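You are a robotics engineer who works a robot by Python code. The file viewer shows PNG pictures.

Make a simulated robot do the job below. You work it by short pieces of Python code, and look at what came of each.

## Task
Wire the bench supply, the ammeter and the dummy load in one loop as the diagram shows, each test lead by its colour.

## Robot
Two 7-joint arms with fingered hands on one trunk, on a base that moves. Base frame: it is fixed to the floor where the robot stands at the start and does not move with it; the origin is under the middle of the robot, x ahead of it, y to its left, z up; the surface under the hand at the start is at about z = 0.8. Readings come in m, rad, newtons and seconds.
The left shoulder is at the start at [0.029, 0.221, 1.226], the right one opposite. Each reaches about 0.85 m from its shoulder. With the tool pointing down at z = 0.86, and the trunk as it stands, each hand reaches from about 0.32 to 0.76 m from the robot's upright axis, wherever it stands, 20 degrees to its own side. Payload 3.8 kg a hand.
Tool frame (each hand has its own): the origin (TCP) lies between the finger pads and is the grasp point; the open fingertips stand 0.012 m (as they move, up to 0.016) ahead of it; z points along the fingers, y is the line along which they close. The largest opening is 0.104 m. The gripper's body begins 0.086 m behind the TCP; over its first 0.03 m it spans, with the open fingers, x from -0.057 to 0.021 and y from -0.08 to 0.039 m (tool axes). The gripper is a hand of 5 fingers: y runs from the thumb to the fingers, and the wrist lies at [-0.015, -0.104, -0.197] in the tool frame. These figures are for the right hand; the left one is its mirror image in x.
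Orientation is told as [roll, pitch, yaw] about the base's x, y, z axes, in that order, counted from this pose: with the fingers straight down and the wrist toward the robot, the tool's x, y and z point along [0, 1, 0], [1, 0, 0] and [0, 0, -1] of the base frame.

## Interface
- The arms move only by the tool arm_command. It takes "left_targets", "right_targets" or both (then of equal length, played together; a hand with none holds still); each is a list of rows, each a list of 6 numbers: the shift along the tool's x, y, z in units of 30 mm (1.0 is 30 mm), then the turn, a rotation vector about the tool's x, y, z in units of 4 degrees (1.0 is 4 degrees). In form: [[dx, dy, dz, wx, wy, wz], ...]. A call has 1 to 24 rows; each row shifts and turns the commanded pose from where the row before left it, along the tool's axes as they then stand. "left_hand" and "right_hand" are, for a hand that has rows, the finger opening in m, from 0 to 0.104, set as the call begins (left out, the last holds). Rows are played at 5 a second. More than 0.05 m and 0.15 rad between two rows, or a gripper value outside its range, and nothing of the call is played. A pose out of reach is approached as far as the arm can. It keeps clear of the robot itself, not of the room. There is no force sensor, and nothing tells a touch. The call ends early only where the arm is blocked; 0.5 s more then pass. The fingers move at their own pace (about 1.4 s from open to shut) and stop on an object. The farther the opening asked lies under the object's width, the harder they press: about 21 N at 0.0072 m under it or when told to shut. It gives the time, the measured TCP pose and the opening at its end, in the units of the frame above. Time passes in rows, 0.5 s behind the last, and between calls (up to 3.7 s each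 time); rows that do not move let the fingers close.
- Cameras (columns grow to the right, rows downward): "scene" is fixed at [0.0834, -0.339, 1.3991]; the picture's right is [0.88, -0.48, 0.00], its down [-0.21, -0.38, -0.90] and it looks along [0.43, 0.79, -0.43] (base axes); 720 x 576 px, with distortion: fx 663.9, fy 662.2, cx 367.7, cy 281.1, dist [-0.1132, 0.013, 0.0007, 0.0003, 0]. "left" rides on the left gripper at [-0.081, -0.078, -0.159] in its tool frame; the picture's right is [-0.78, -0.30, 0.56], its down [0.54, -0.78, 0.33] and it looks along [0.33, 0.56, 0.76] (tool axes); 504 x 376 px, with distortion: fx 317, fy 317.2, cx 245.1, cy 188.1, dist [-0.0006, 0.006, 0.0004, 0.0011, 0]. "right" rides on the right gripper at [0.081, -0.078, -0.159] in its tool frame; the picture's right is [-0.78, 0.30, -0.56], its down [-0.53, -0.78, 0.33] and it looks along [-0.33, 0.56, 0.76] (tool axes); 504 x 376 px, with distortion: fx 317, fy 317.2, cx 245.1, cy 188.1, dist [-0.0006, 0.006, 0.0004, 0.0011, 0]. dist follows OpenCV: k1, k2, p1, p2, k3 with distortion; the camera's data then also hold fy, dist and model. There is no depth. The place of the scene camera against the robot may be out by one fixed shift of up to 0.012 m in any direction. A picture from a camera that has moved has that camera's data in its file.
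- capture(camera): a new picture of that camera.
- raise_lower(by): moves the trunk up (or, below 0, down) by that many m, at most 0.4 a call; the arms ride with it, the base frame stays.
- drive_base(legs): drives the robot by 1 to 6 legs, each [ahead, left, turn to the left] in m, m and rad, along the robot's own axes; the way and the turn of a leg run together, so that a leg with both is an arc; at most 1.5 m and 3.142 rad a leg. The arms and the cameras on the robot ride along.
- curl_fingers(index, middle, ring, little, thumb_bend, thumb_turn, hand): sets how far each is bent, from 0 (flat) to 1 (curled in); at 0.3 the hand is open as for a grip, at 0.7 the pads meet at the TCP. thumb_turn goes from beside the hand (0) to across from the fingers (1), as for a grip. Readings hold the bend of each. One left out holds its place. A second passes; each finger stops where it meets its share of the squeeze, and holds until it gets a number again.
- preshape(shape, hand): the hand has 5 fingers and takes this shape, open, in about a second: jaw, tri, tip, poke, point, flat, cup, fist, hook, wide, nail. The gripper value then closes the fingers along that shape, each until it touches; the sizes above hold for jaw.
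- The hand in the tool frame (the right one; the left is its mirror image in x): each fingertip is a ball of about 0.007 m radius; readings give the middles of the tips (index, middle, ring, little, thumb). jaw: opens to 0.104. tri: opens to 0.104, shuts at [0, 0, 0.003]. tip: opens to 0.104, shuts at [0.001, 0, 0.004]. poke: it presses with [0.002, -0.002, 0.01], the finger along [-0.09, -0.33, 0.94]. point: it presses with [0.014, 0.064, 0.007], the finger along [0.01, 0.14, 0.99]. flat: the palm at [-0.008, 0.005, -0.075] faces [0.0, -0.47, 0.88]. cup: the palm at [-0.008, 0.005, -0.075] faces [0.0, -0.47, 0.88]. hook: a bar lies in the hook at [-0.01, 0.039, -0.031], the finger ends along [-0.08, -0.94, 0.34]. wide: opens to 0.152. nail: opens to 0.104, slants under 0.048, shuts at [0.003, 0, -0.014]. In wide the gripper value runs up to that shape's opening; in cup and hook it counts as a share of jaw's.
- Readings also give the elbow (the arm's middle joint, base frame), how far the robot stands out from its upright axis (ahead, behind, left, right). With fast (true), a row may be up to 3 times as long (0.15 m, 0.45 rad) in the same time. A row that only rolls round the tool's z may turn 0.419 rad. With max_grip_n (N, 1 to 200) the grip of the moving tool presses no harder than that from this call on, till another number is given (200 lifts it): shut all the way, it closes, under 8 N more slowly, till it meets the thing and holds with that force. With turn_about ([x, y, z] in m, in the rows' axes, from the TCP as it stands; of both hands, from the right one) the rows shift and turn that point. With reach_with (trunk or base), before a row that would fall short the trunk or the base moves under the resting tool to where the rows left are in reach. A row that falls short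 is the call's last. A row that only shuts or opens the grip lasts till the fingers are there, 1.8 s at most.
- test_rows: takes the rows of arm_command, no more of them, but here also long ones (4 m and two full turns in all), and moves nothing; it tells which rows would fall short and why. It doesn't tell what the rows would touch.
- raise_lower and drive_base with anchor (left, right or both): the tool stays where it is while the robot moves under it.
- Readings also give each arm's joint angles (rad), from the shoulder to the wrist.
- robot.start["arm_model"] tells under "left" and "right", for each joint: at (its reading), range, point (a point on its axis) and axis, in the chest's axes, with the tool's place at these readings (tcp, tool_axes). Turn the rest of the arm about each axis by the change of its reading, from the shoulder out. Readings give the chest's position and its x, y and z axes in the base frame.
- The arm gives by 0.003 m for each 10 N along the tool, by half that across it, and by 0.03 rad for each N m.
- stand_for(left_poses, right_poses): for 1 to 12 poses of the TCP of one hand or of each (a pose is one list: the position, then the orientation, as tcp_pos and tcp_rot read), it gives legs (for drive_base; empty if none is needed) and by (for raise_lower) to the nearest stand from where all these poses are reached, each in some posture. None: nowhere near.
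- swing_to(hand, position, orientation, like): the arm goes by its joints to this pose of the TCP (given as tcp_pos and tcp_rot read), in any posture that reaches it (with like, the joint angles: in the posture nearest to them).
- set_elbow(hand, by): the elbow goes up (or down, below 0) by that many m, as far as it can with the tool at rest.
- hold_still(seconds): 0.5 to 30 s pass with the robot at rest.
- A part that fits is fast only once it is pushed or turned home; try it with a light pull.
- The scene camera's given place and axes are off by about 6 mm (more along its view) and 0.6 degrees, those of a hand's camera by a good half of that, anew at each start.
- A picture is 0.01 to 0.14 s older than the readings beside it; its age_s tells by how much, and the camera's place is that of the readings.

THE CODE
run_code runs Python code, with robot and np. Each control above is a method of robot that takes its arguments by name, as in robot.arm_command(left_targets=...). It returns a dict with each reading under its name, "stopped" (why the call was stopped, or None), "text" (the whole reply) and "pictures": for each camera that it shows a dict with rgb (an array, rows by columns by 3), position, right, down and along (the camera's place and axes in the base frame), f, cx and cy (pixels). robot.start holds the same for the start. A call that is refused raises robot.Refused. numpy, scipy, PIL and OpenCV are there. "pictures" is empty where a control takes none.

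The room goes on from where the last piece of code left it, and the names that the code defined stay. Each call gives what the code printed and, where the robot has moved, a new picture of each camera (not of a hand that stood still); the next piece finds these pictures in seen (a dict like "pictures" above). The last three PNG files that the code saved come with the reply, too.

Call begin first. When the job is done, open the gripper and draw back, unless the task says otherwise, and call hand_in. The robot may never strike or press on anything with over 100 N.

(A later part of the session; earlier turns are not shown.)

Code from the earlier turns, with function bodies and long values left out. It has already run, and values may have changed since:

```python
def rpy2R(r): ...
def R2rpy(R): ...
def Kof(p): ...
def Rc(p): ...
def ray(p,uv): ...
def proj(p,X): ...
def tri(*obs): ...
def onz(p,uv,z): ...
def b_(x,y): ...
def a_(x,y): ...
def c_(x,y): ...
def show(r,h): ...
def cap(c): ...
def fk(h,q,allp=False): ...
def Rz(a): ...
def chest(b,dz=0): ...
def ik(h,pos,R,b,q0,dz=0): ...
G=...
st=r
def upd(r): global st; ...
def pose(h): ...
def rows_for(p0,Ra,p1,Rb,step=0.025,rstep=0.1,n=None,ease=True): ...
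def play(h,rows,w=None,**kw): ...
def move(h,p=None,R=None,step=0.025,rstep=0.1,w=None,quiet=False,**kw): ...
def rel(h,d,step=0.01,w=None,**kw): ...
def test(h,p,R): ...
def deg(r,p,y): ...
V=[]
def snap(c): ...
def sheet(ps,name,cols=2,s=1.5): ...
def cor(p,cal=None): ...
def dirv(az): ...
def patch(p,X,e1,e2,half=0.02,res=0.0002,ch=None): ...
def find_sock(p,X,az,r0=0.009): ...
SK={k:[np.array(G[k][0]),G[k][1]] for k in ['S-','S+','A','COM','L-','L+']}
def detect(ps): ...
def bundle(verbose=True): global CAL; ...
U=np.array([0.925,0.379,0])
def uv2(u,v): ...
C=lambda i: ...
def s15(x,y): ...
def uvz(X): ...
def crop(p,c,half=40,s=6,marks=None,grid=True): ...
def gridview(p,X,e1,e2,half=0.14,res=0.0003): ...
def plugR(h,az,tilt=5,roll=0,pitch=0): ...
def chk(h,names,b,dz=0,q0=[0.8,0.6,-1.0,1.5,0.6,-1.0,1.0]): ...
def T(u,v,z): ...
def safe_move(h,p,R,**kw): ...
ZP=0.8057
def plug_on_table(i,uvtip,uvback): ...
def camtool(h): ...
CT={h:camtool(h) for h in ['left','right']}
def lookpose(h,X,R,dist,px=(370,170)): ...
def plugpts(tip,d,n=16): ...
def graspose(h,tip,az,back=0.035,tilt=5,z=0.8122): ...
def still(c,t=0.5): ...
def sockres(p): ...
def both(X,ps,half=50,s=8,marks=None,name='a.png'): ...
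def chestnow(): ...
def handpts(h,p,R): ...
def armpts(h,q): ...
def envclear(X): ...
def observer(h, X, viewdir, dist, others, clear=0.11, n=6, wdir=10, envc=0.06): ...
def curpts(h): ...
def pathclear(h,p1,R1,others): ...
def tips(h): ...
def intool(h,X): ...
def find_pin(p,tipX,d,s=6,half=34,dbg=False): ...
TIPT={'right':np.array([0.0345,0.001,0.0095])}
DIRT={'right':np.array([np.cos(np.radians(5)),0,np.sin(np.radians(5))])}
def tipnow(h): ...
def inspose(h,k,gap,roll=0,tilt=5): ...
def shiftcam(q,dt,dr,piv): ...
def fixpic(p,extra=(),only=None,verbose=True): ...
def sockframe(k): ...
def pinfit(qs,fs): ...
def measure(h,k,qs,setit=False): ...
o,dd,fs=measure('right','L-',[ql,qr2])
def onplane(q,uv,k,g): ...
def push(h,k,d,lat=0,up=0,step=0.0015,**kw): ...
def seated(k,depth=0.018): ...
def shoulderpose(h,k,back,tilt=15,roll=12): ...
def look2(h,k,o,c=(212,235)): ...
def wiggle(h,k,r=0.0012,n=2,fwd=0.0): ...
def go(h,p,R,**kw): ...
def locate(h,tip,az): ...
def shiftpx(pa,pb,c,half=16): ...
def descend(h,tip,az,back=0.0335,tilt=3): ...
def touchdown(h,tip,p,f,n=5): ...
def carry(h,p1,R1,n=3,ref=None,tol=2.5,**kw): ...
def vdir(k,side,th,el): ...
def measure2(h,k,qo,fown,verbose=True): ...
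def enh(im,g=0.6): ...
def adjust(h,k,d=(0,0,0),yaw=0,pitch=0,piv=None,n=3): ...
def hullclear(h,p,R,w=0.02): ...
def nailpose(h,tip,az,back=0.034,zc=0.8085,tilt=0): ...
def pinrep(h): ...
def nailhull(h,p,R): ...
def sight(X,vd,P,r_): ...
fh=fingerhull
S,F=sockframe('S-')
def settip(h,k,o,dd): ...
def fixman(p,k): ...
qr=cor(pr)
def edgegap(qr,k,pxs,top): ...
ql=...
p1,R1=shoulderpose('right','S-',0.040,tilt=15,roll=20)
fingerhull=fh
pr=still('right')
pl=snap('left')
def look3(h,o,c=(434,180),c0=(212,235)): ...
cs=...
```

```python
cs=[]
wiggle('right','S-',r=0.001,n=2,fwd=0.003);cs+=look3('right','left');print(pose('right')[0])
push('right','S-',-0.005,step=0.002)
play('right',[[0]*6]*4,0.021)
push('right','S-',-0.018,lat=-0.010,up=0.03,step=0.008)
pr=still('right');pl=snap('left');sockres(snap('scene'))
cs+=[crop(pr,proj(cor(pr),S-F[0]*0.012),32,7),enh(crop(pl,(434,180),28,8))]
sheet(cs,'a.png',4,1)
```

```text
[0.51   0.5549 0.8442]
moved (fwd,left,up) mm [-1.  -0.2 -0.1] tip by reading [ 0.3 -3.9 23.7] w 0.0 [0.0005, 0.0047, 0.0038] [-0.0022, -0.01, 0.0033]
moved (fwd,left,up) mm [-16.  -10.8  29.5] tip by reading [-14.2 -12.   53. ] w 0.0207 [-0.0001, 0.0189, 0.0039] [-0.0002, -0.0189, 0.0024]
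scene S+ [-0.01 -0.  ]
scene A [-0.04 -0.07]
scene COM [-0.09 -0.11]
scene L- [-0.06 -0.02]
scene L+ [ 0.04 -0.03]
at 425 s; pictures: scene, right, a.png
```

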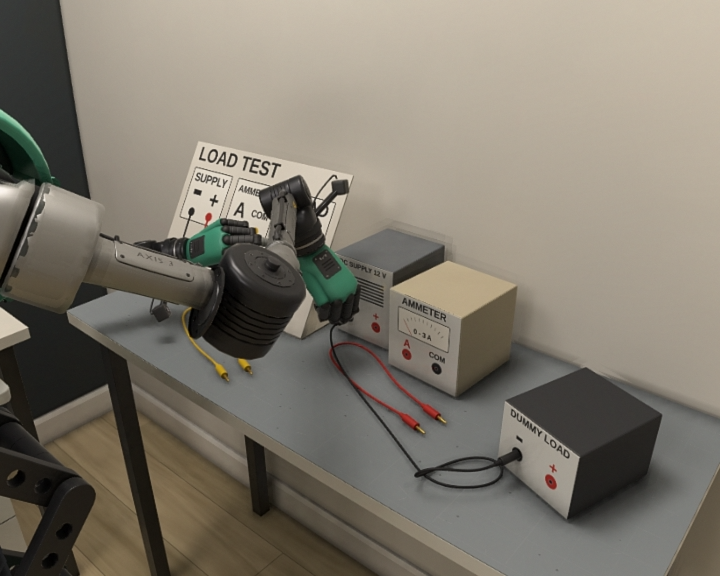

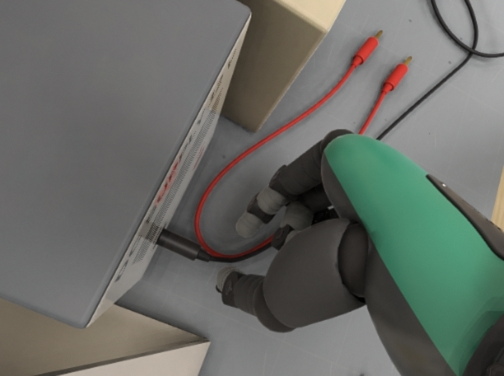

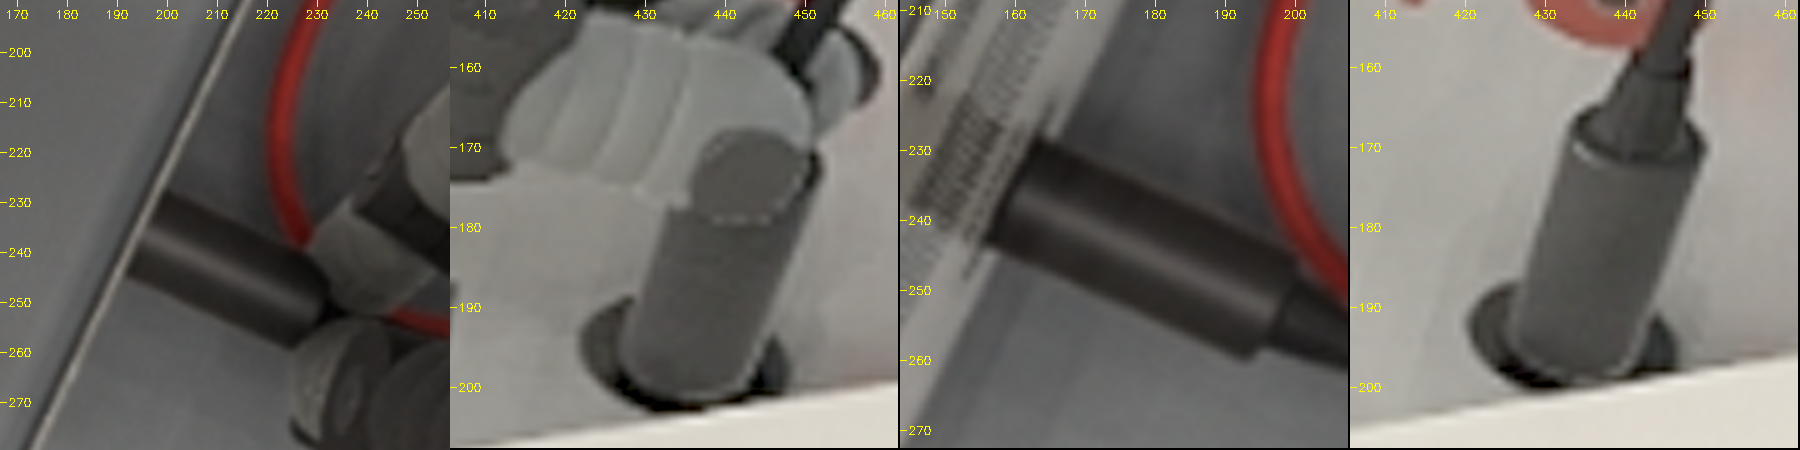

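```python
go('left',pose('left')[0]+T(-0.10,0.08,0.05),pose('left')[1],step=0.02)
push('right','S-',-0.04,lat=-0.02,up=0.04,step=0.015)
go('right',T(0.52,0.15,0.98),deg(0,0,10))
go('left',T(0.50,0.62,1.0),deg(20,-25,-20))
ps=[still('right'),snap('left'),snap('scene')]
def chk2(b,q0=[0.8,0.5,-1.0,1.5,0.6,-1.0,1.0]):
    print(b)
    for n,roll,tilt in [('r1',0,0),('r2',0,0),('y1',0,0),('y2',0,0),('S+',12,0),('S+',12,15),('A',10,0),('COM',0,0),('L+',0,0)]:
        p,az=G[n];p=np.array(p)
        if n[0].isupper(): p=p-0.03*dirv(az)
        p[2]-=0.02
        q,e,mg,P=ik('left',p,plugR('left',az,tilt,roll),b,np.array(q0))
        print('  ',n,round(e,3),round(mg,2),q.round(2),'elbow',uvz(P[3]).round(2),'wrist',uvz(P[5]).round(2))
for u,v,hd in [(0.08,0.0,22),(0.10,-0.08,22),(0.09,-0.03,10)]: chk2(tuple(np.r_[uv2(u,v),np.radians(hd)].round(3).tolist()))
```

```text
clear (np.float64(0.054), np.float64(0.132))
left at [0.3102 0.7086 0.9865] [ 73.4 -40.9 -86.6] err 0.0013 0.002 w 0.0302 q [-0.012, 0.576, -0.274, 1.923, -0.766, 0.604, 0.546]
moved (fwd,left,up) mm [-42.5 -20.2  41.5] tip by reading [-57.1 -32.1  94.3] w 0.0207 [-0.0001, 0.0189, 0.0039] [-0.0002, -0.0189, 0.0024]
clear (np.float64(0.084), np.float64(0.234))
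right at [0.4254 0.3366 0.9799] [-0.2  0.3 10.3] err 0.0015 0.008 w 0.0207 q [0.995, 1.482, -1.059, 2.255, 0.878, -1.176, 1.114]
clear (np.float64(0.105), np.float64(0.316))
NOT MOVED left hand would fall short: row 20 (row 20: joint 4 at its end (1 is at the shoulder); short by 0.005 m and 0.052 rad; the last pose is in reach with the trunk moved by 0.05 m; with reach_with the robot looks for a place from which the rows are in reach)
left fingertips at the last pose, as now bent (base frame): [[0.246, 0.748, 1.002], [0.25, 0.765, 1.008], [0.199, 0.778, 1.051], [0.197, 0.787, 1
(0.074, 0.03, 0.384)
   r1 0.0 0.94 [ 0.76  0.56 -1.07  1.57  0.46 -0.99  0.69] elbow [0.29 0.35 1.03] wrist [0.52 0.12 1.  ]
   r2 0.0 0.78 [ 0.67  0.65 -1.06  1.74  0.41 -1.02  0.75] elbow [0.26 0.38 1.03] wrist [0.48 0.13 1.  ]
   y1 0.0 0.81 [ 0.23  1.34 -0.67  1.7   1.33 -0.48 -0.12] elbow [0.15 0.5  1.15] wrist [0.44 0.44 1.  ]
   y2 0.0 0.72 [ 0.24  1.51 -0.82  1.79  1.4  -0.32 -0.1 ] elbow [0.14 0.51 1.19] wrist [0.4  0.45 1.  ]
   S+ 0.0 0.49 [ 1.27  0.41 -1.46  0.84  0.95 -1.51  2.06] elbow [0.37 0.31 1.13] wrist [0.67 0.2  1.04]
   S+ 0.0 0.4 [ 0.68  0.21 -0.36  1.19 -0.11 -1.61  1.88] elbow [0.3  0.27 1.01] wrist [0.62 0.2  1.03]
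   A 0.0 0.41 [ 1.31  0.36 -1.61  1.06  1.01 -1.59  2.29] elbow [0.38 0.29 1.13] wrist [0.63 0.1  1.04]
   COM 0.0 0.29 [ 1.3   0.08 -1.66  0.84  0.93 -1.71  2.35] elbow [0.39 0.21 1.13] wrist [0.62 0.01 1.02]
   L+ 0.008 0.01 [ 1.14 -0.39 -1.57  0.77  0.69 -1.86  2.43] elbow [0.34 0.08 1.1 ] wrist [ 0.47 -0.21  1.03]
(0.123, -0.036, 0.384)
   r1 0.0 0.81 [ 0.64  0.78 -0.97  1.71  0.55 -0.91  0.6 ] elbow [0.27 0.33 1.05] wrist [0.52 0.12 1.  ]
   r2 0.0 0.66 [ 0.55  0.87 -0.95  1.85  0.5  -0.92  0.67] elbow [0.24 0.35 1.05] wrist [0.48 0.13 1.  ]
   y1 0.0 0.96 [-0.16  0.85  0.23  1.56  1.25 -0.96 -0.66] elbow [0.12 0.37 1.04] wrist [0.44 0.44 1.  ]
   y2 0.0 0.61 [ 0.55  1.6  -1.2   1.63  2.25 -0.3  -0.94] elbow [0.15 0.43 1.21] wrist [0.4  0.45 1.  ]
   S+ 0.0 0.53 [ 1.24  0.63 -1.44  0.99  0.95 -1.48  2.  ] elbow [0.37 0.29 1.13] wrist [0.67 0.2  1.04]
   S+ 0.0 0.44 [ 0.57  0.24 -0.12  1.29 -0.17 -1.56  1.68] elbow [0.29 0.21 0.99] wrist [0.62 0.2  1.03]
   A 0.0 0.43 [ 1.28  0.61 -1.58  1.26  0.98 -1.57  2.25] elbow [0.37 0.28 1.14] wrist [0.63 0.1  1.04]
   COM 0.0 0.31 [ 1.34  0.38 -1.73  1.18  0.97 -1.7   2.41] elbow [0.4  0.22 1.14] wrist [0.62 0.01 1.02]
   L+ 0.0 0.01 [ 0.44 -0.38 -0.71  1.23 -0.66 -2.    1.83] elbow [0.25 0.01 0.99] wrist [ 0.48 -0.22  1.02]
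(0.095, 0.006, 0.175)
   r1 0.0 0.69 [ 0.54  0.93 -0.92  1.83  0.46 -0.95  0.85] elbow [0.31 0.37 1.06] wrist [0.52 0.12 1.  ]
   r2 0.0 0.55 [ 0.44  1.01 -0.9   1.97  0.39 -0.96  0.94] elbow [0.29 0.39 1.07] wrist [0.48 0.13 1.  ]
   y1 0.0 0.74 [ 0.08  1.78 -0.96  1.77  0.5   0.07  1.07] elbow [0.24 0.46 1.26] wrist [0.44 0.44 1.  ]
   y2 0.0 0.68 [ 0.24  1.84 -1.2   1.84  1.03  0.14  0.51] elbow [0.23 0.46 1.28] wrist [0.4  0.45 1.  ]
   S+ 0.0 0.49 [ 1.2   0.9  -1.46  1.25  1.02 -1.52  2.2 ] elbow [0.39 0.35 1.14] wrist [0.67 0.2  1.04]
   S+ 0.0 0.39 [ 0.41  0.14  0.19  1.5  -0.38 -1.62  1.6 ] elbow [0.3  0.2  0.96] wrist [0.62 0.2  1.03]
   A 0.0 0.4 [ 1.26  0.81 -1.58  1.43  1.02 -1.61  2.42] elbow [0.41 0.32 1.14] wrist [0.63 0.1  1.04]
   COM 0.0 0.28 [ 1.37  0.55 -1.78  1.31  1.07 -1.72  2.57] elbow [0.44 0.25 1.15] wrist [0.62 0.01 1.02]
   L+ 0.004 0.01 [ 0.46 -0.39 -0.54  1.21 -0.73 -2.    1.88] elbow [0.26 0.03 0.99] wrist [ 0.48 -0.22  1.02]
at 433 s; pictures: scene, right, left
```

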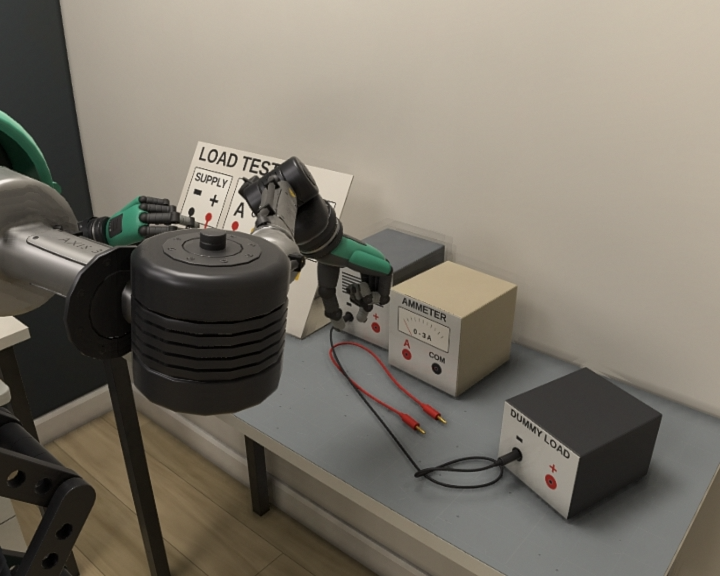

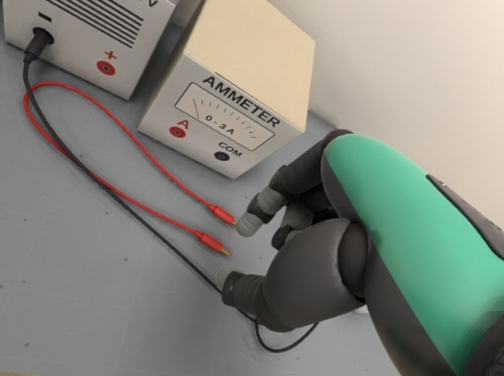

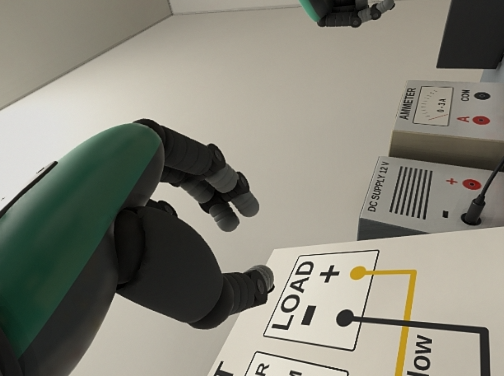

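```python
go('left',T(0.58,0.55,1.0),deg(10,-25,-10)) and go('left',T(0.56,0.56,1.0),deg(0,-5,20))
go('right',T(0.46,-0.05,1.02),deg(10,15,-25))
p=still('right');q=cor(p)
for i in [v['id'] for v in V if v['cam']=='right']:
    pass
old=[v for v in V if v['cam']=='right' and 'tcp' in v and abs(v['tcp'][1]-0.139)<0.002 and abs(v['tcp'][2]-0.88)<0.003][0]
print([uvz(onz(cor(old),uv,0)) for uv in [(416,90),(424,167)]])
sheet([p],'a.png',1,2)
```

```text
clear (np.float64(0.105), np.float64(0.285))
left at [0.3273 0.7279 0.9995] [ 10.  -25.2 -10.4] err 0.0011 0.007 w 0.0302 q [0.915, 0.991, -1.103, 2.229, 0.335, -0.887, 0.805]
clear (np.float64(0.155), np.float64(0.222))
left at [0.3066 0.7315 1.    ] [-0.1 -4.8 19.9] err 0.0015 0.004 w 0.0302 q [1.025, 0.766, -1.038, 2.143, 0.581, -1.529, 1.08]
clear (np.float64(0.116), np.float64(0.222))
right at [0.4429 0.1278 1.0199] [ 10.2  15.1 -25.4] err 0.0016 0.009 w 0.0207 q [1.059, 1.906, -1.096, 1.955, 1.464, -1.086, 1.077]
[array([-0.8172, -1.1403,  0.    ]), array([-0.8481, -0.6928,  0.    ])]
at 440 s; pictures: scene, right, left, a.png
```

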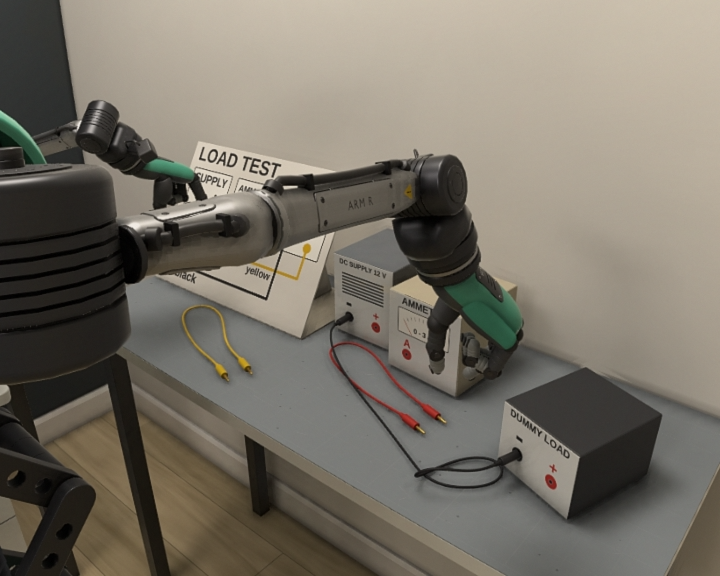

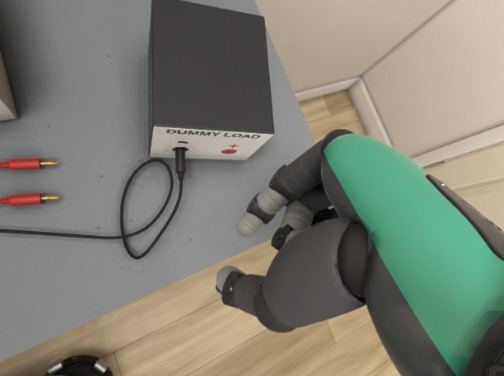

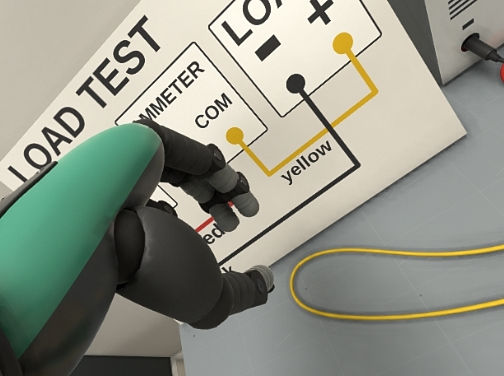

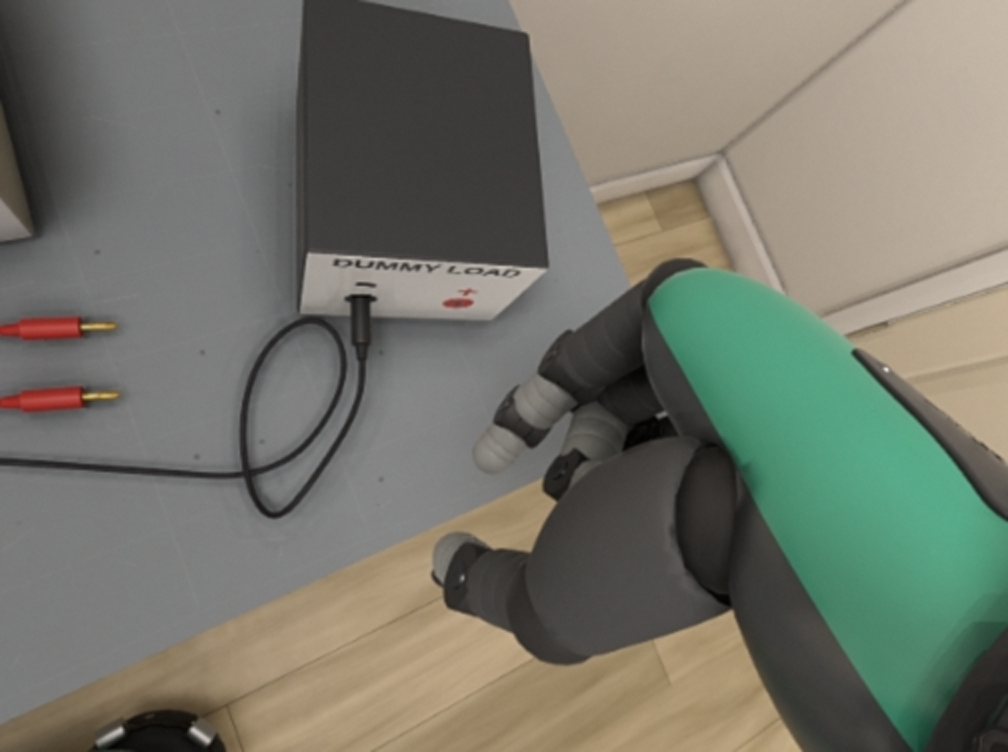

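```python
go('right',T(0.50,0.12,1.0),deg(0,0,10))
r=upd(robot.drive_base(legs=[[0.0,-0.47,0]]));print(st['robot x, y, heading'],uvz(np.r_[st['robot x, y, heading'][:2],0]),uvz(pose('left')[0]),uvz(pose('right')[0]))
upd(robot.preshape(shape='nail',hand='left'));play('left',[[0]*6]*6,0.022);show(st,'left')
tip=np.array([0.5471,0.2763,ZP]);az=-81.7
gp,gR=nailpose('left',tip,az)
safe_move('left',gp+[0,0,0.09],gR) and safe_move('left',gp+[0,0,0.035],gR,step=0.015)
tip,az,p,f=locate('left',tip,az);sockres(p);print(hullclear('left',*nailpose('left',tip,az))[0])
```

```text
clear (np.float64(0.125), np.float64(0.253))
right at [0.4163 0.301  0.9988] [ 0.2  0.  10. ] err 0.0015 0.004 w 0.0207 q [0.979, 1.663, -1.021, 2.314, 0.979, -1.079, 1.066]
[0.0817, 0.0237, 0.393] [ 0.0846 -0.009   0.    ] [0.5633 0.0869 0.9992] [ 0.5018 -0.3517  1.    ]
449.7 None left [0.4881, 0.296, 0.9987] [0.0, -0.084, 0.345] 0.0227 nail [0.72, 0.93, 0.95, 0.96, 0.5, 1.0]
   tips [[-0.0028, 0.018, -0.0134], [0.009, -0.0041, -0.0469], [0.0253, -0.0069, -0.0551], [0.0359, -0.0081, -0.0617], [-0.0019, -0.0192, -0.015]]
left at [0.5411 0.3124 0.8855] [0.1 0.  8.4] err 0.0021 0.002 w 0.0225 q [0.942, 0.665, -1.122, 1.749, 0.606, -1.152, 0.773]
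left at [0.5443 0.31   0.8292] [ 0.  -0.4  7.8] err 0.0035 0.011 w 0.0213 q [0.885, 0.635, -1.175, 1.649, 0.534, -1.021, 0.787]
tip [0.5467 0.2753 0.8057] az -82.6 pin len 0.0184 px [310.8 224.5] tool [-0.0346 -0.0023  0.0233]
[ 29.  16.   9.  16.  12.   3.  -0.  64.  73.  77.  65.  65.  98. 121.]
at 453 s; pictures: scene, right, left
```

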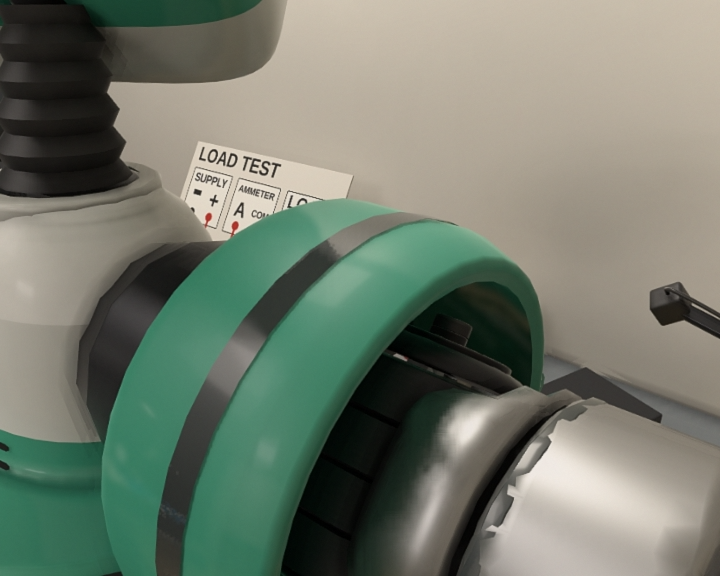

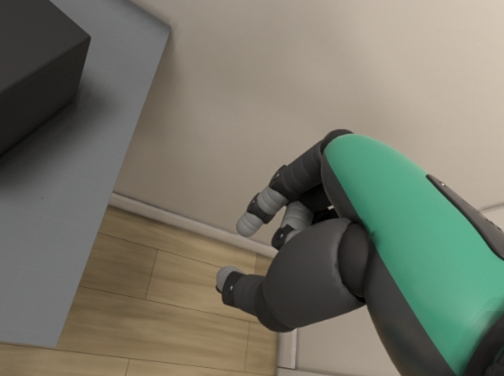

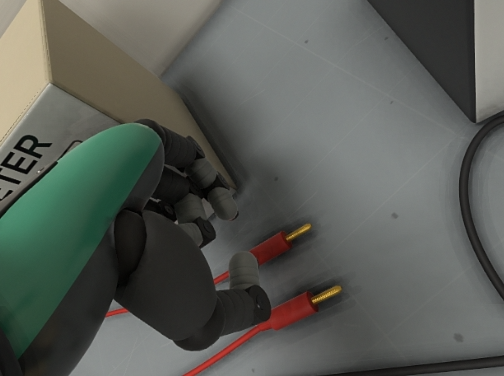

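```python
rel('left',T(-0.02,0,0.0),step=0.007);rel('left',T(-0.02,0,0.05),step=0.015)
upd(robot.preshape(shape='tip',hand='left'));play('left',[[0]*6]*5,0.021)
safe_move('left',T(0.57,0.17,0.90),deg(0,-5,45))
p=still('left');sockres(p);q=fixpic(p)
for a,tilt in ((-82,15),(-70,15),(-66,15)):
    R=plugR('left',a,tilt,-2);c=tip-dirv(az)*0.033;c[2]=0.8078;print(a,*hullclear('left',c-R@np.array([0,0,0.0035]),R,0.021))
```

```text
left moved [-0.0182 -0.0026 -0.0004] asked [-0.0185 -0.0076  0.    ] w 0.0222
left moved [-0.0201 -0.0103  0.049 ] asked [-0.0185 -0.0076  0.05  ] w 0.0222
left at [0.4643 0.3751 0.9026] [ 0.1 -5.3 44.7] err 0.0035 0.008 w 0.0217 q [0.806, 0.82, -1.065, 2.046, 0.295, -1.557, 1.405]
left S+ [-0.09  0.07]
left A [0.5  0.11]
left COM [0.98 0.05]
fix left 3 [ 0.4  1.2 -0.6 -0.5  0.1 -0.2] res 0.5
-82 [ 30.  17.   7.  14.  13.   4.   1.  66.  74.  78.  66.  65. 141. 138.] [  0.  15.  38.  80.  29.  30.  35.  -0.  17.  48.  77. 101. 181. 175.]
-70 [ 30.  17.   8.  16.  17.  11.  12.  66.  76.  81.  70.  76. 126. 139.] [  0.  15.  38.  80.  29.  30.  35.  -0.  17.  48.  77. 101. 181. 175.]
-66 [ 30.  17.   8.  17.  18.  14.  16.  66.  76.  81.  71.  79. 121. 138.] [  0.  15.  38.  80.  29.  30.  35.  -0.  17.  48.  77. 101. 181. 175.]
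at 461 s; pictures: scene, left
```

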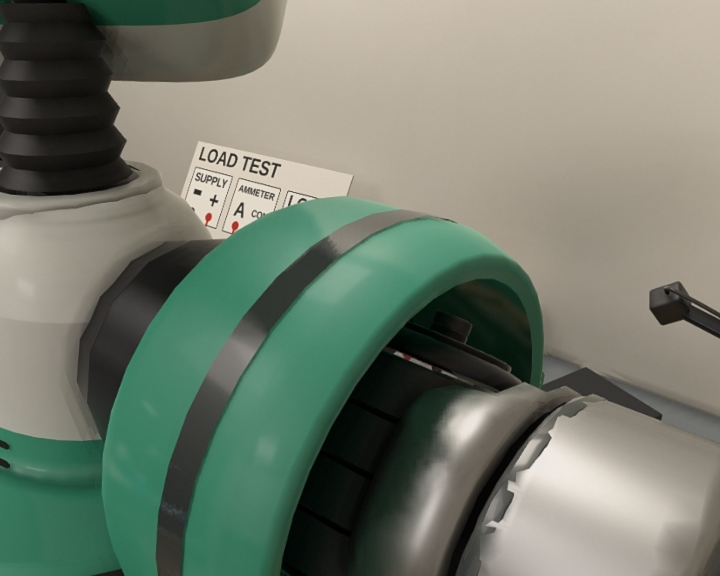

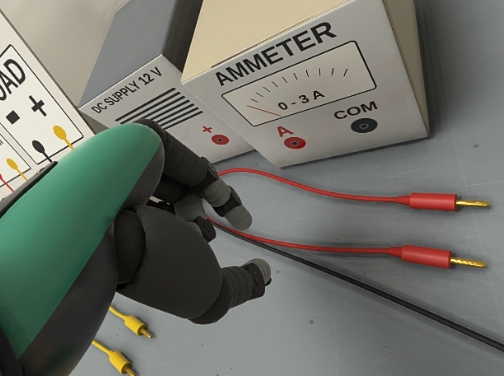

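```python
def tippose(h,tip,az,azh=None,back=0.033,tilt=15,roll=-2,zc=0.8078):
    R=plugR(h,az if azh is None else azh,tilt,roll);c=tip-dirv(az)*back;c[2]=zc;return c-R@np.array([0,-0.0004,0.0035]),R
def tipdescend(h,tip,az,**kw):
    gp,gR=tippose(h,tip,az,**kw);move(h,gp+[0,0,0.009],gR,step=0.008,rstep=0.04)
    tip,a2,p,f=locate(h,tip,az)
    gp,gR=tippose(h,tip,az,**kw);d=gp+[0,0,0.001]-pose(h)[0];rel(h,d,step=0.003)
    tip,a2,p,f=locate(h,tip,az);print('tips z',tips(h)[[0,4],2]);return tip,p,f
gp,gR=tippose('left',tip,az,-70)
safe_move('left',gp+[0,0,0.05]-U*0.02,gR) and move('left',gp+[0,0,0.025]-U*0.003,gR,step=0.01)
tip,az,p,f=locate('left',tip,az)
tip,p,f=tipdescend('left',tip,az,azh=-70)
sheet([crop(p,(268,243),55,7)],'a.png',1,1)
```

```text
left at [0.5235 0.3001 0.8604] [-15.2  -1.8  19.7] err 0.0016 0.008 w 0.0217 q [0.789, 0.761, -1.079, 1.831, 0.548, -0.97, 1.087]
left at [0.5386 0.3084 0.8353] [-15.   -2.1  19.6] err 0.0015 0.007 w 0.0217 q [0.784, 0.709, -1.093, 1.716, 0.529, -0.904, 1.054]
tip [0.5477 0.276  0.8057] az -83.5 pin len 0.0184 px [307.1 242.7] tool [-0.0252 -0.0035  0.0372]
left at [0.5438 0.3092 0.8222] [-15.   -2.1  20.3] err 0.0021 0.005 w 0.0217 q [0.773, 0.679, -1.096, 1.66, 0.506, -0.874, 1.054]
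tip [0.5481 0.2776 0.8057] az -83.3 pin len 0.0184 px [304.6 243.2] tool [-0.0261 -0.0073  0.0237]
left moved [ 0.0014  0.0013 -0.0087] asked [ 0.0007  0.002  -0.0099] w 0.0222
tip [0.5469 0.2763 0.8057] az -83.1 pin len 0.0182 px [305.2 238.8] tool [-0.0298 -0.0105  0.0161]
tips z [0.8121 0.8101]
at 468 s; pictures: scene, left, a.png
```

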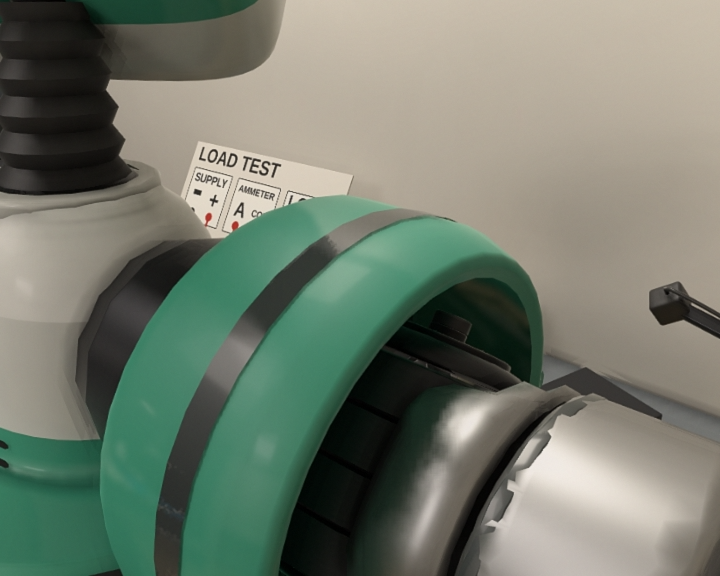

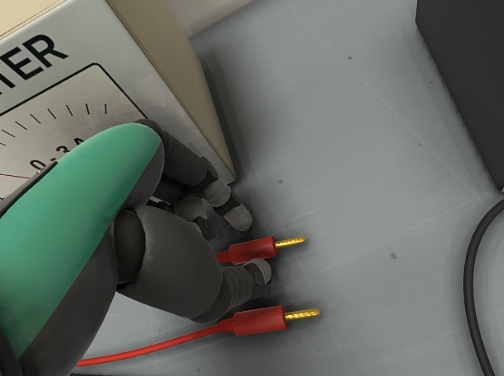

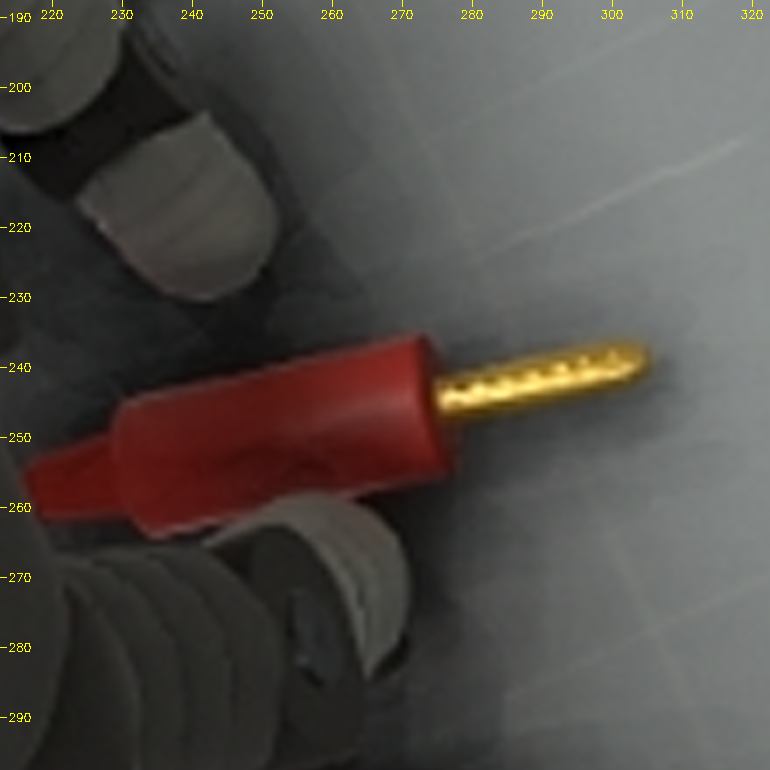

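```python
rel('left',-pose('left')[1][:,1]*0.0022+[0,0,-0.003],step=0.002)
rel('left',[0,0,-0.002],step=0.001);print(tips('left')[[0,4],2],st['left_fingertips'])
cs=[crop(still('left'),(262,243),50,5)]
play('left',[[0]*6]*8,0.0,max_grip_n=5);show(st,'left');cs.append(crop(still('left'),(262,243),50,5))
rel('left',[0,0,0.012],step=0.006);rel('left',T(-0.008,0,0.008))
TIPT['left']=np.array([-0.031,-0.004,0.0145]);DIRT['left']=np.array([-0.96,-0.1,0.26])
p,f=pinrep('left');cs.append(crop(p,(262,243),50,5))
for i in range(2): upd(robot.hold_still(seconds=8));p,f=pinrep('left')
cs.append(crop(p,(262,243),50,5));show(st,'left')
sheet(cs,'a.png',4,1)
```

```text
left moved [-0.0006  0.0006 -0.0002] asked [-0.0021 -0.0008 -0.0031] w 0.02
left moved [-0.0006 -0.0007 -0.0004] asked [ 0.     0.    -0.002] w 0.022
[0.8116 0.8097] [[-0.0009, 0.017, 0.0027], [0.009, -0.0041, -0.0469], [0.0248, -0.0069, -0.0561], [0.0359, -0.0081, -0.0617], [-0.0002, -0.018, 0.0031]]
472.5 None left [0.5439, 0.311, 0.8139] [-0.263, -0.037, 0.354] 0.004 tip [0.69, 0.99, 1.0, 1.0, 0.68, 1.0]
   tips [[-0.0004, 0.0072, 0.0041], [0.0084, -0.0033, -0.0562], [0.0249, -0.0063, -0.0633], [0.0354, -0.0059, -0.0696], [-0.0005, -0.014, 0.0039]]
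left moved [-0.0012  0.0012  0.0046] asked [0.    0.    0.012] w 0.0057
left moved [-0.0058 -0.0041  0.0088] asked [-0.0074 -0.003   0.008 ] w 0.0044
t 474.9 w 0.0044 (array([304.25, 237.74]), array([274.16, 243.05]), np.float64(170.0))
t 483.1 w 0.0041 (array([304.03, 235.52]), array([274.23, 242.58]), np.float64(166.7))
t 491.1 w 0.0041 (array([304.04, 235.5 ]), array([274.23, 242.61]), np.float64(166.6))
491.1 None left [0.537, 0.3083, 0.827] [-0.261, -0.037, 0.354] 0.0041 tip [0.67, 0.97, 0.99, 0.99, 0.67, 1.0]
   tips [[-0.001, 0.0078, 0.0039], [0.0092, -0.0023, -0.0534], [0.0247, -0.0065, -0.0612], [0.0365, -0.0069, -0.0658], [0.0005, -0.0131, 0.0027]]
at 491 s; pictures: scene, left, a.png
```

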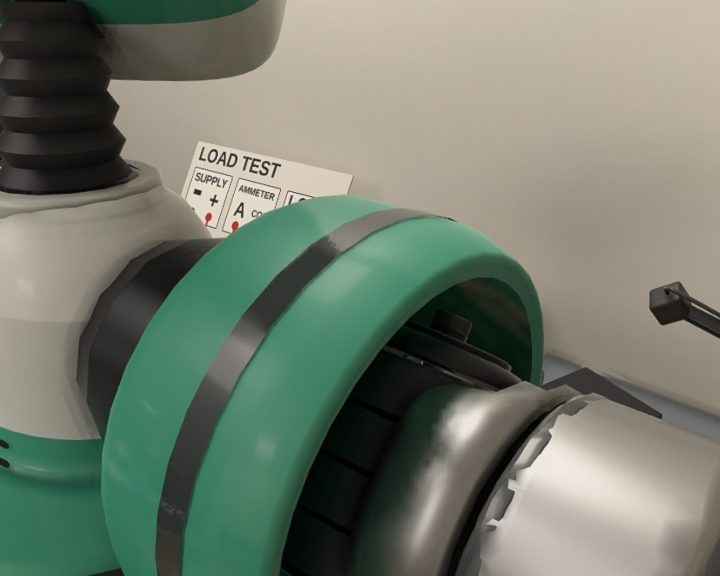

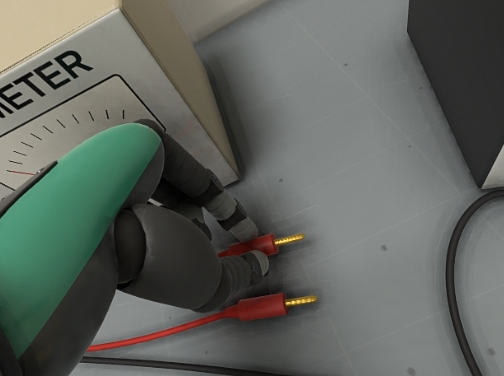

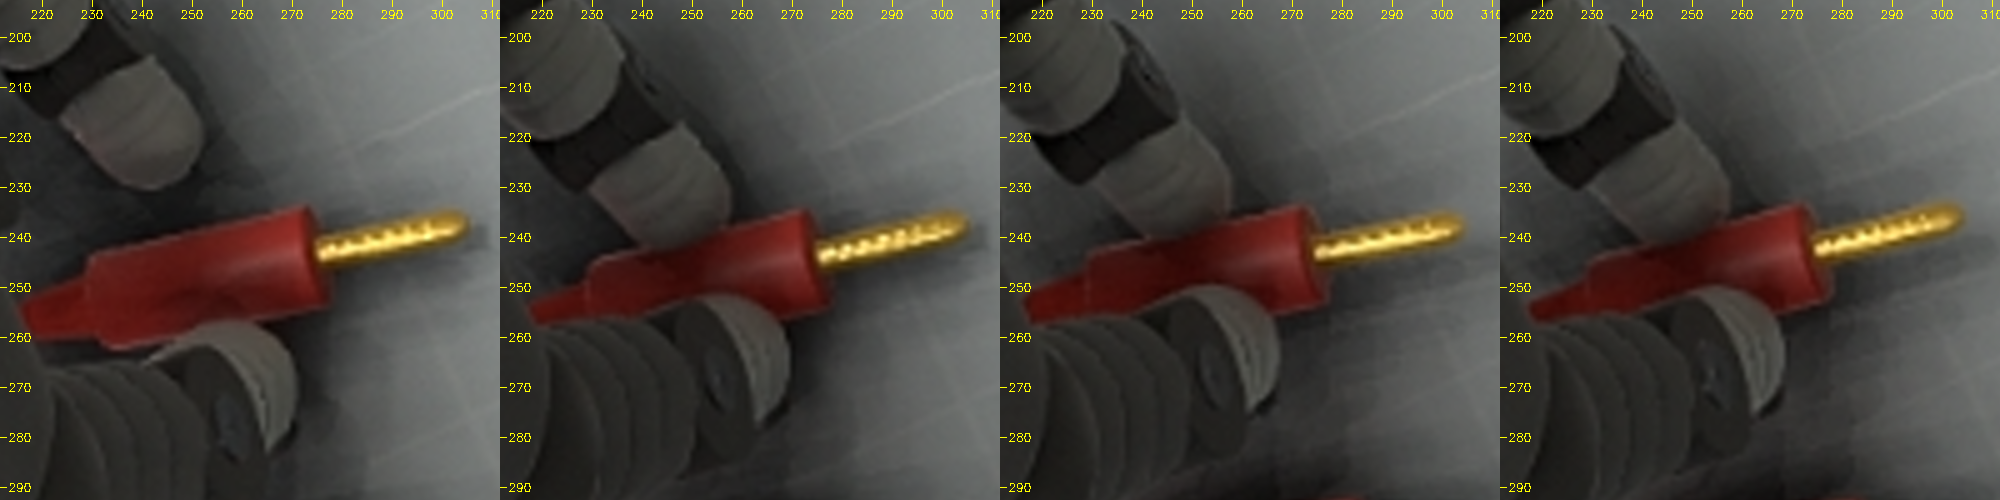

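```python
def owntip(h,f,zt):
    c,Rct=CT[h];p=[v for v in V if v['cam']==h][-1];q=cor(p);Ri=Rc(q)
    def rt(uv): return Rct@(Ri.T@ray(q,uv)[1])
    d=rt(f['tip']);t=c+d*(zt-c[2])/d[2];return t,rt(f['mid']-f['ax']*12)
t,db=owntip('left',f,0.0165);c=CT['left'][0]
zb=0.0165-0.018*np.sin(np.radians(15));b_2=c+db*(zb-c[2])/db[2];d=t-b_2;d/=np.linalg.norm(d);print(t,d)
TIPT['left']=t;DIRT['left']=d
ref=f['tip']
def neigh(h,p,R,k,w=0.012):
    P,r_=fingerhull(h,p,R,w);S,F=sockframe(k);l=(P-S)@F.T;return (np.sqrt(np.maximum(-l[:,0]-0.037,0)**2+l[:,1]**2+l[:,2]**2)-r_-0.0057).min().round(4)
for roll in (6,12,18):
    p1,R1=inspose('left','S+',-0.014,roll=roll,tilt=15);print(roll,hullclear('left',p1,R1,0.015)[0],neigh('left',p1,R1,'S-'),np.degrees(R2rpy(R1)).round(0))
    P,r_=fingerhull('left',*inspose('left','S+',0.0,roll=roll,tilt=15),0.011)
    for el in (0,10,20,30): print('  ',el,[round(sight(SK['S+'][0],vdir('S+',-1,th,el),P,r_)*1000) for th in (35,40,45,50,55,60)])
```

```text
[-0.0294 -0.0102  0.0165] [-0.9423 -0.1849  0.2792]
6 [14. 18. 21. 27. 34. 53. 72.  8. 11. 15. 16. 12. 77. 72.] 0.0189 [-15.   6. 123.]
   0 [4, 6, 8, 11, 13, 15]
   10 [2, 5, 7, 10, 12, 14]
   20 [2, 4, 7, 9, 12, 14]
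   30 [-3, 0, 3, 6, 9, 12]
12 [14. 18. 21. 27. 34. 53. 72.  8. 11. 15. 16. 20. 81. 75.] 0.016 [-14.  12. 123.]
   0 [5, 7, 9, 11, 13, 15]
   10 [3, 5, 8, 10, 13, 15]
   20 [4, 6, 8, 10, 13, 15]
   30 [0, 3, 6, 9, 12, 14]
18 [14. 18. 21. 27. 34. 53. 72.  8. 11. 15. 16. 30. 83. 77.] 0.0136 [-13.  18. 124.]
   0 [6, 8, 10, 12, 14, 16]
   10 [4, 6, 9, 11, 13, 15]
   20 [4, 6, 8, 11, 13, 15]
   30 [3, 5, 8, 11, 14, 15]
at 491 s; pictures: none, as the robot has not moved
```

```python
pm,Rm=inspose('left','S+',0.06,roll=14,tilt=15)
R_=pose('left')[1]
ok=carry('left',T(0.585,0.085,0.86),R_,2,ref,tol=4)
ok=ok and carry('left',T(0.58,0.16,0.87),plugR('left',-15,15,5),3,ref,tol=5)
print(hullclear('left',*pose('left'))[0])
ok=ok and carry('left',pm+[0,0,0.012],Rm,4,ref,tol=6)
print(ok,hullclear('left',*pose('left'))[0])
```

```text
leg 1 [0.598 0.084 0.845] w 0.0041 (array([304. , 235.1]), array([ 0.97, -0.24]))
  leg 2 [0.584 0.084 0.859] w 0.0041 (array([304. , 234.9]), array([ 0.97, -0.25]))
  leg 1 [0.583 0.109 0.863] w 0.0041 (array([304. , 234.9]), array([ 0.97, -0.25]))
  leg 2 [0.581 0.135 0.866] w 0.0041 (array([304., 235.]), array([ 0.97, -0.25]))
  leg 3 [0.581 0.16  0.87 ] w 0.0041 (array([304.1, 234.9]), array([ 0.97, -0.25]))
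[ 80.  73.  68.  75.  85.  97. 113. 100. 108. 113. 107. 136. 143. 161.]
  leg 1 [0.589 0.188 0.866] w 0.0041 (array([304. , 234.6]), array([ 0.97, -0.26]))
  leg 2 [0.602 0.214 0.866] w 0.0035 (array([304.3, 238.5]), array([ 0.98, -0.2 ]))
  leg 3 [0.61 0.24 0.86] w 0.0043 (array([304.1, 237. ]), array([ 0.97, -0.22]))
  leg 4 [0.621 0.27  0.858] w 0.0043 (array([304.5, 237.2]), array([ 0.98, -0.21]))
True [ 89.  91.  89. 101. 103. 115. 131.  63.  62.  66.  73.  85. 101. 108.]
at 502 s; pictures: scene, left
```

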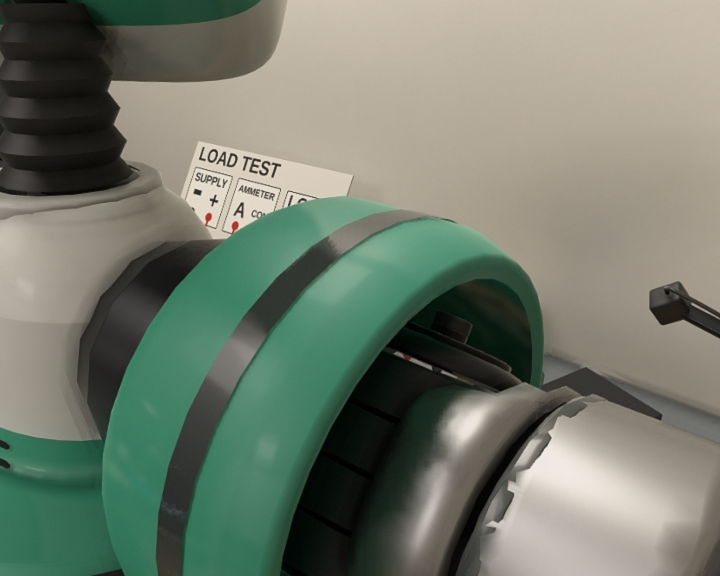

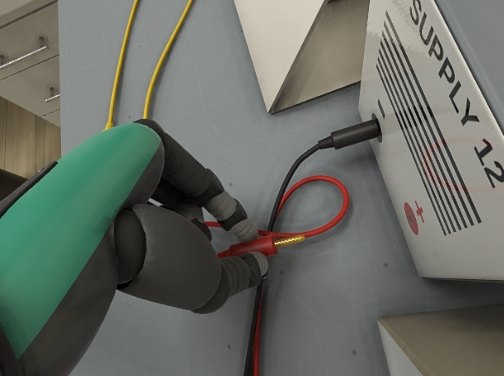

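```python
S,F=sockframe('S+');p1,R1=inspose('left','S+',0.0,roll=14,tilt=15)
q,e,mg,P=ik('left',p1,R1,st['robot x, y, heading'],np.array(st['left_joint angles']));oth=np.vstack([armpts('left',q)[2],curpts('left')])
ob=observer('right',S-F[0]*0.012,vdir('S+',-1,48,18),0.28,oth,wdir=25,n=10,envc=0.06)
print(test('right',ob['p'],ob['R'])[:300],pathclear('right',ob['p'],ob['R'],oth),st['right_joint angles'])
```

```text
cost 1.79 tcp [0.495 0.222 0.909] rpy [176.  74.  86.] cam [0.505 0.034 0.942] D 0.320 px [47. 55.] env 0.060 oth 0.109 dir [-0.62 -0.72  0.32] q [ 0.37  0.15 -1.    1.63  0.67 -0.5   2.76]
every row is in reach
right fingertips at the last pose, as now bent (base frame): [[0.376, 0.401, 0.892], [0.367, 0.346, 0.899], [0.351, 0.337, 0.9], [0.34, 0.33, 0.898], [0.375, 0.39, 0.928]] (np.float64(0.044), np.float64(0.109)) [0.979, 1.66, -1.021, 2.313, 0.979, -1.08, 1.065]
at 502 s; pictures: scene
```

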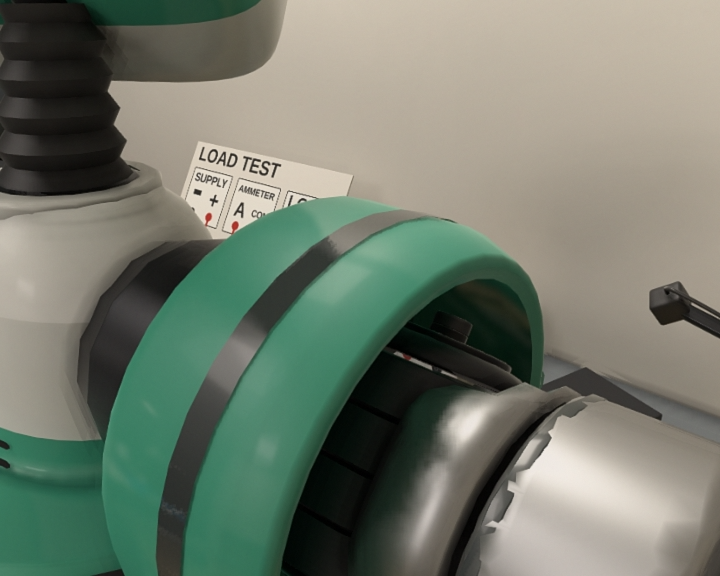

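```python
cab=np.array([T(0.55,0.26,0.84),T(0.50,0.25,0.83),T(0.48,0.20,0.82),T(0.5,0.3,0.82)])
ob=observer('right',S-F[0]*0.012,vdir('S+',-1,48,20),0.30,np.vstack([oth,cab]),wdir=20,n=24,envc=0.055,clear=0.12)
print(test('right',ob['p'],ob['R'])[:300],pathclear('right',ob['p'],ob['R'],oth))
for o in [(-15,-41,60),(-40,-30,60),(-60,-30,90),(0,-30,50),(20,-30,40)]:
    R=deg(*o);cam=S+T(*vdir('S+',-1,48,20))*0.31;p=cam-R@CT['right'][0];vc=(R@CT['right'][1]).T@(S-cam);pts=handpts('right',p,R)
    print(o,uvz(p).round(2),(np.array([245,188])+317*vc[:2]/vc[2]).round(0),round(min(envclear(x) for x in pts),3),np.linalg.norm(pts[:,None]-oth[None],axis=2).min().round(3))
```

```text
cost 3.88 tcp [0.657 0.058 0.998] rpy [-63. -24. 107.] cam [0.475 0.007 0.965] D 0.365 px [41. 54.] env 0.054 oth 0.119 dir [-0.62 -0.7   0.34] q [ 1.01  0.55 -1.36  1.78 -0.43 -0.51  0.52]
every row is in reach
right fingertips at the last pose, as now bent (base frame): [[0.585, 0.319, 1.004], [0.555, 0.276, 1.023], [0.558, 0.266, 1.038], [0.558, 0.26, 1.049], [0.594, 0.287, 0.989]] (np.float64(0.054), np.float64(0.119))
(-15, -41, 60) [0.71 0.04 0.9 ] [-15.  54.] 0.019 0.202
(-40, -30, 60) [ 0.7  -0.02  0.93] [-109. -230.] 0.017 0.205
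(-60, -30, 90) [0.71 0.04 0.98] [-24. -56.] 0.039 0.145
(0, -30, 50) [0.69 0.04 0.85] [45. 29.] 0.014 0.206
(20, -30, 40) [0.67 0.07 0.83] [73. 95.] 0.0 0.189
at 502 s; pictures: scene
```

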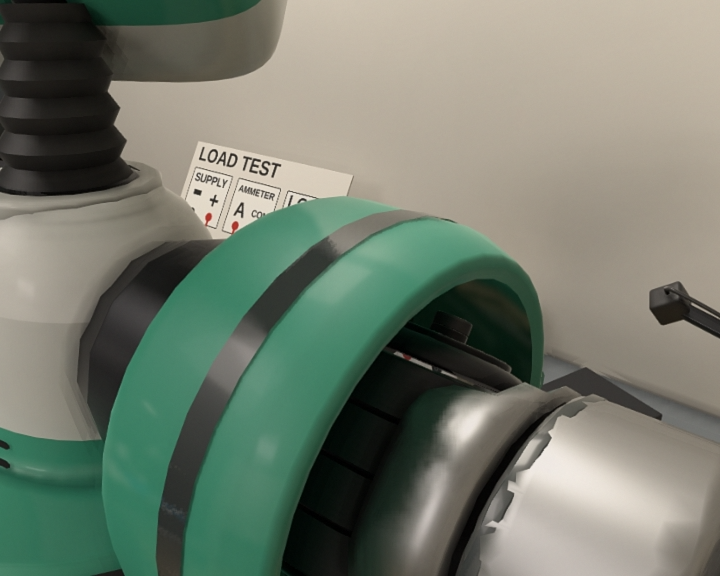

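```python
go('right',ob['p']+T(-0.05,-0.06,0.02),ob['R'],step=0.025) and go('right',ob['p'],ob['R'],step=0.015)
p,f=pinrep('left')
t,db=owntip('left',f,0.0165);TIPT['left']=t
pm,Rm=inspose('left','S+',0.028,roll=14,tilt=15)
ok=carry('left',pm,Rm,2,f['tip'],tol=4)
pl=still('left');pr=snap('right');ql=fixpic(pl);qr=fixpic(pr)
o,dd,fs=measure('left','S+',[ql,qr])
sheet([crop(pl,(290,235),55,6,[proj(ql,S),fs[0]['tip']]),crop(pr,proj(qr,S-F[0]*0.02),41,8,[proj(qr,S),fs[1]['tip']])],'a.png',2,1)
```

```text
clear (np.float64(0.1), np.float64(0.181))
right at [0.5644 0.2277 1.0188] [-63.  -24.2 106.6] err 0.0021 0.002 w 0.0207 q [0.977, 0.82, -1.353, 2.082, -0.405, -0.55, 0.534]
clear (np.float64(0.054), np.float64(0.136))
right at [0.5862 0.3044 0.9977] [-63.3 -24.5 106.7] err 0.0012 0.004 w 0.0207 q [1.009, 0.548, -1.372, 1.78, -0.45, -0.517, 0.55]
t 508.8 w 0.0 None
Traceback (most recent call last):
  File "code90", line 4, in <module>
    t,db=owntip('left',f,0.0165);TIPT['left']=t
         ~~~~~~^^^^^^^^^^^^^^^^^
  File "code86", line 5, in owntip
    d=rt(f['tip']);t=c+d*(zt-c[2])/d[2];return t,rt(f['mid']-f['ax']*12)
         ~^^^^^^^
TypeError: 'NoneType' object is not subscriptable
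at 509 s; pictures: scene, right, left
```

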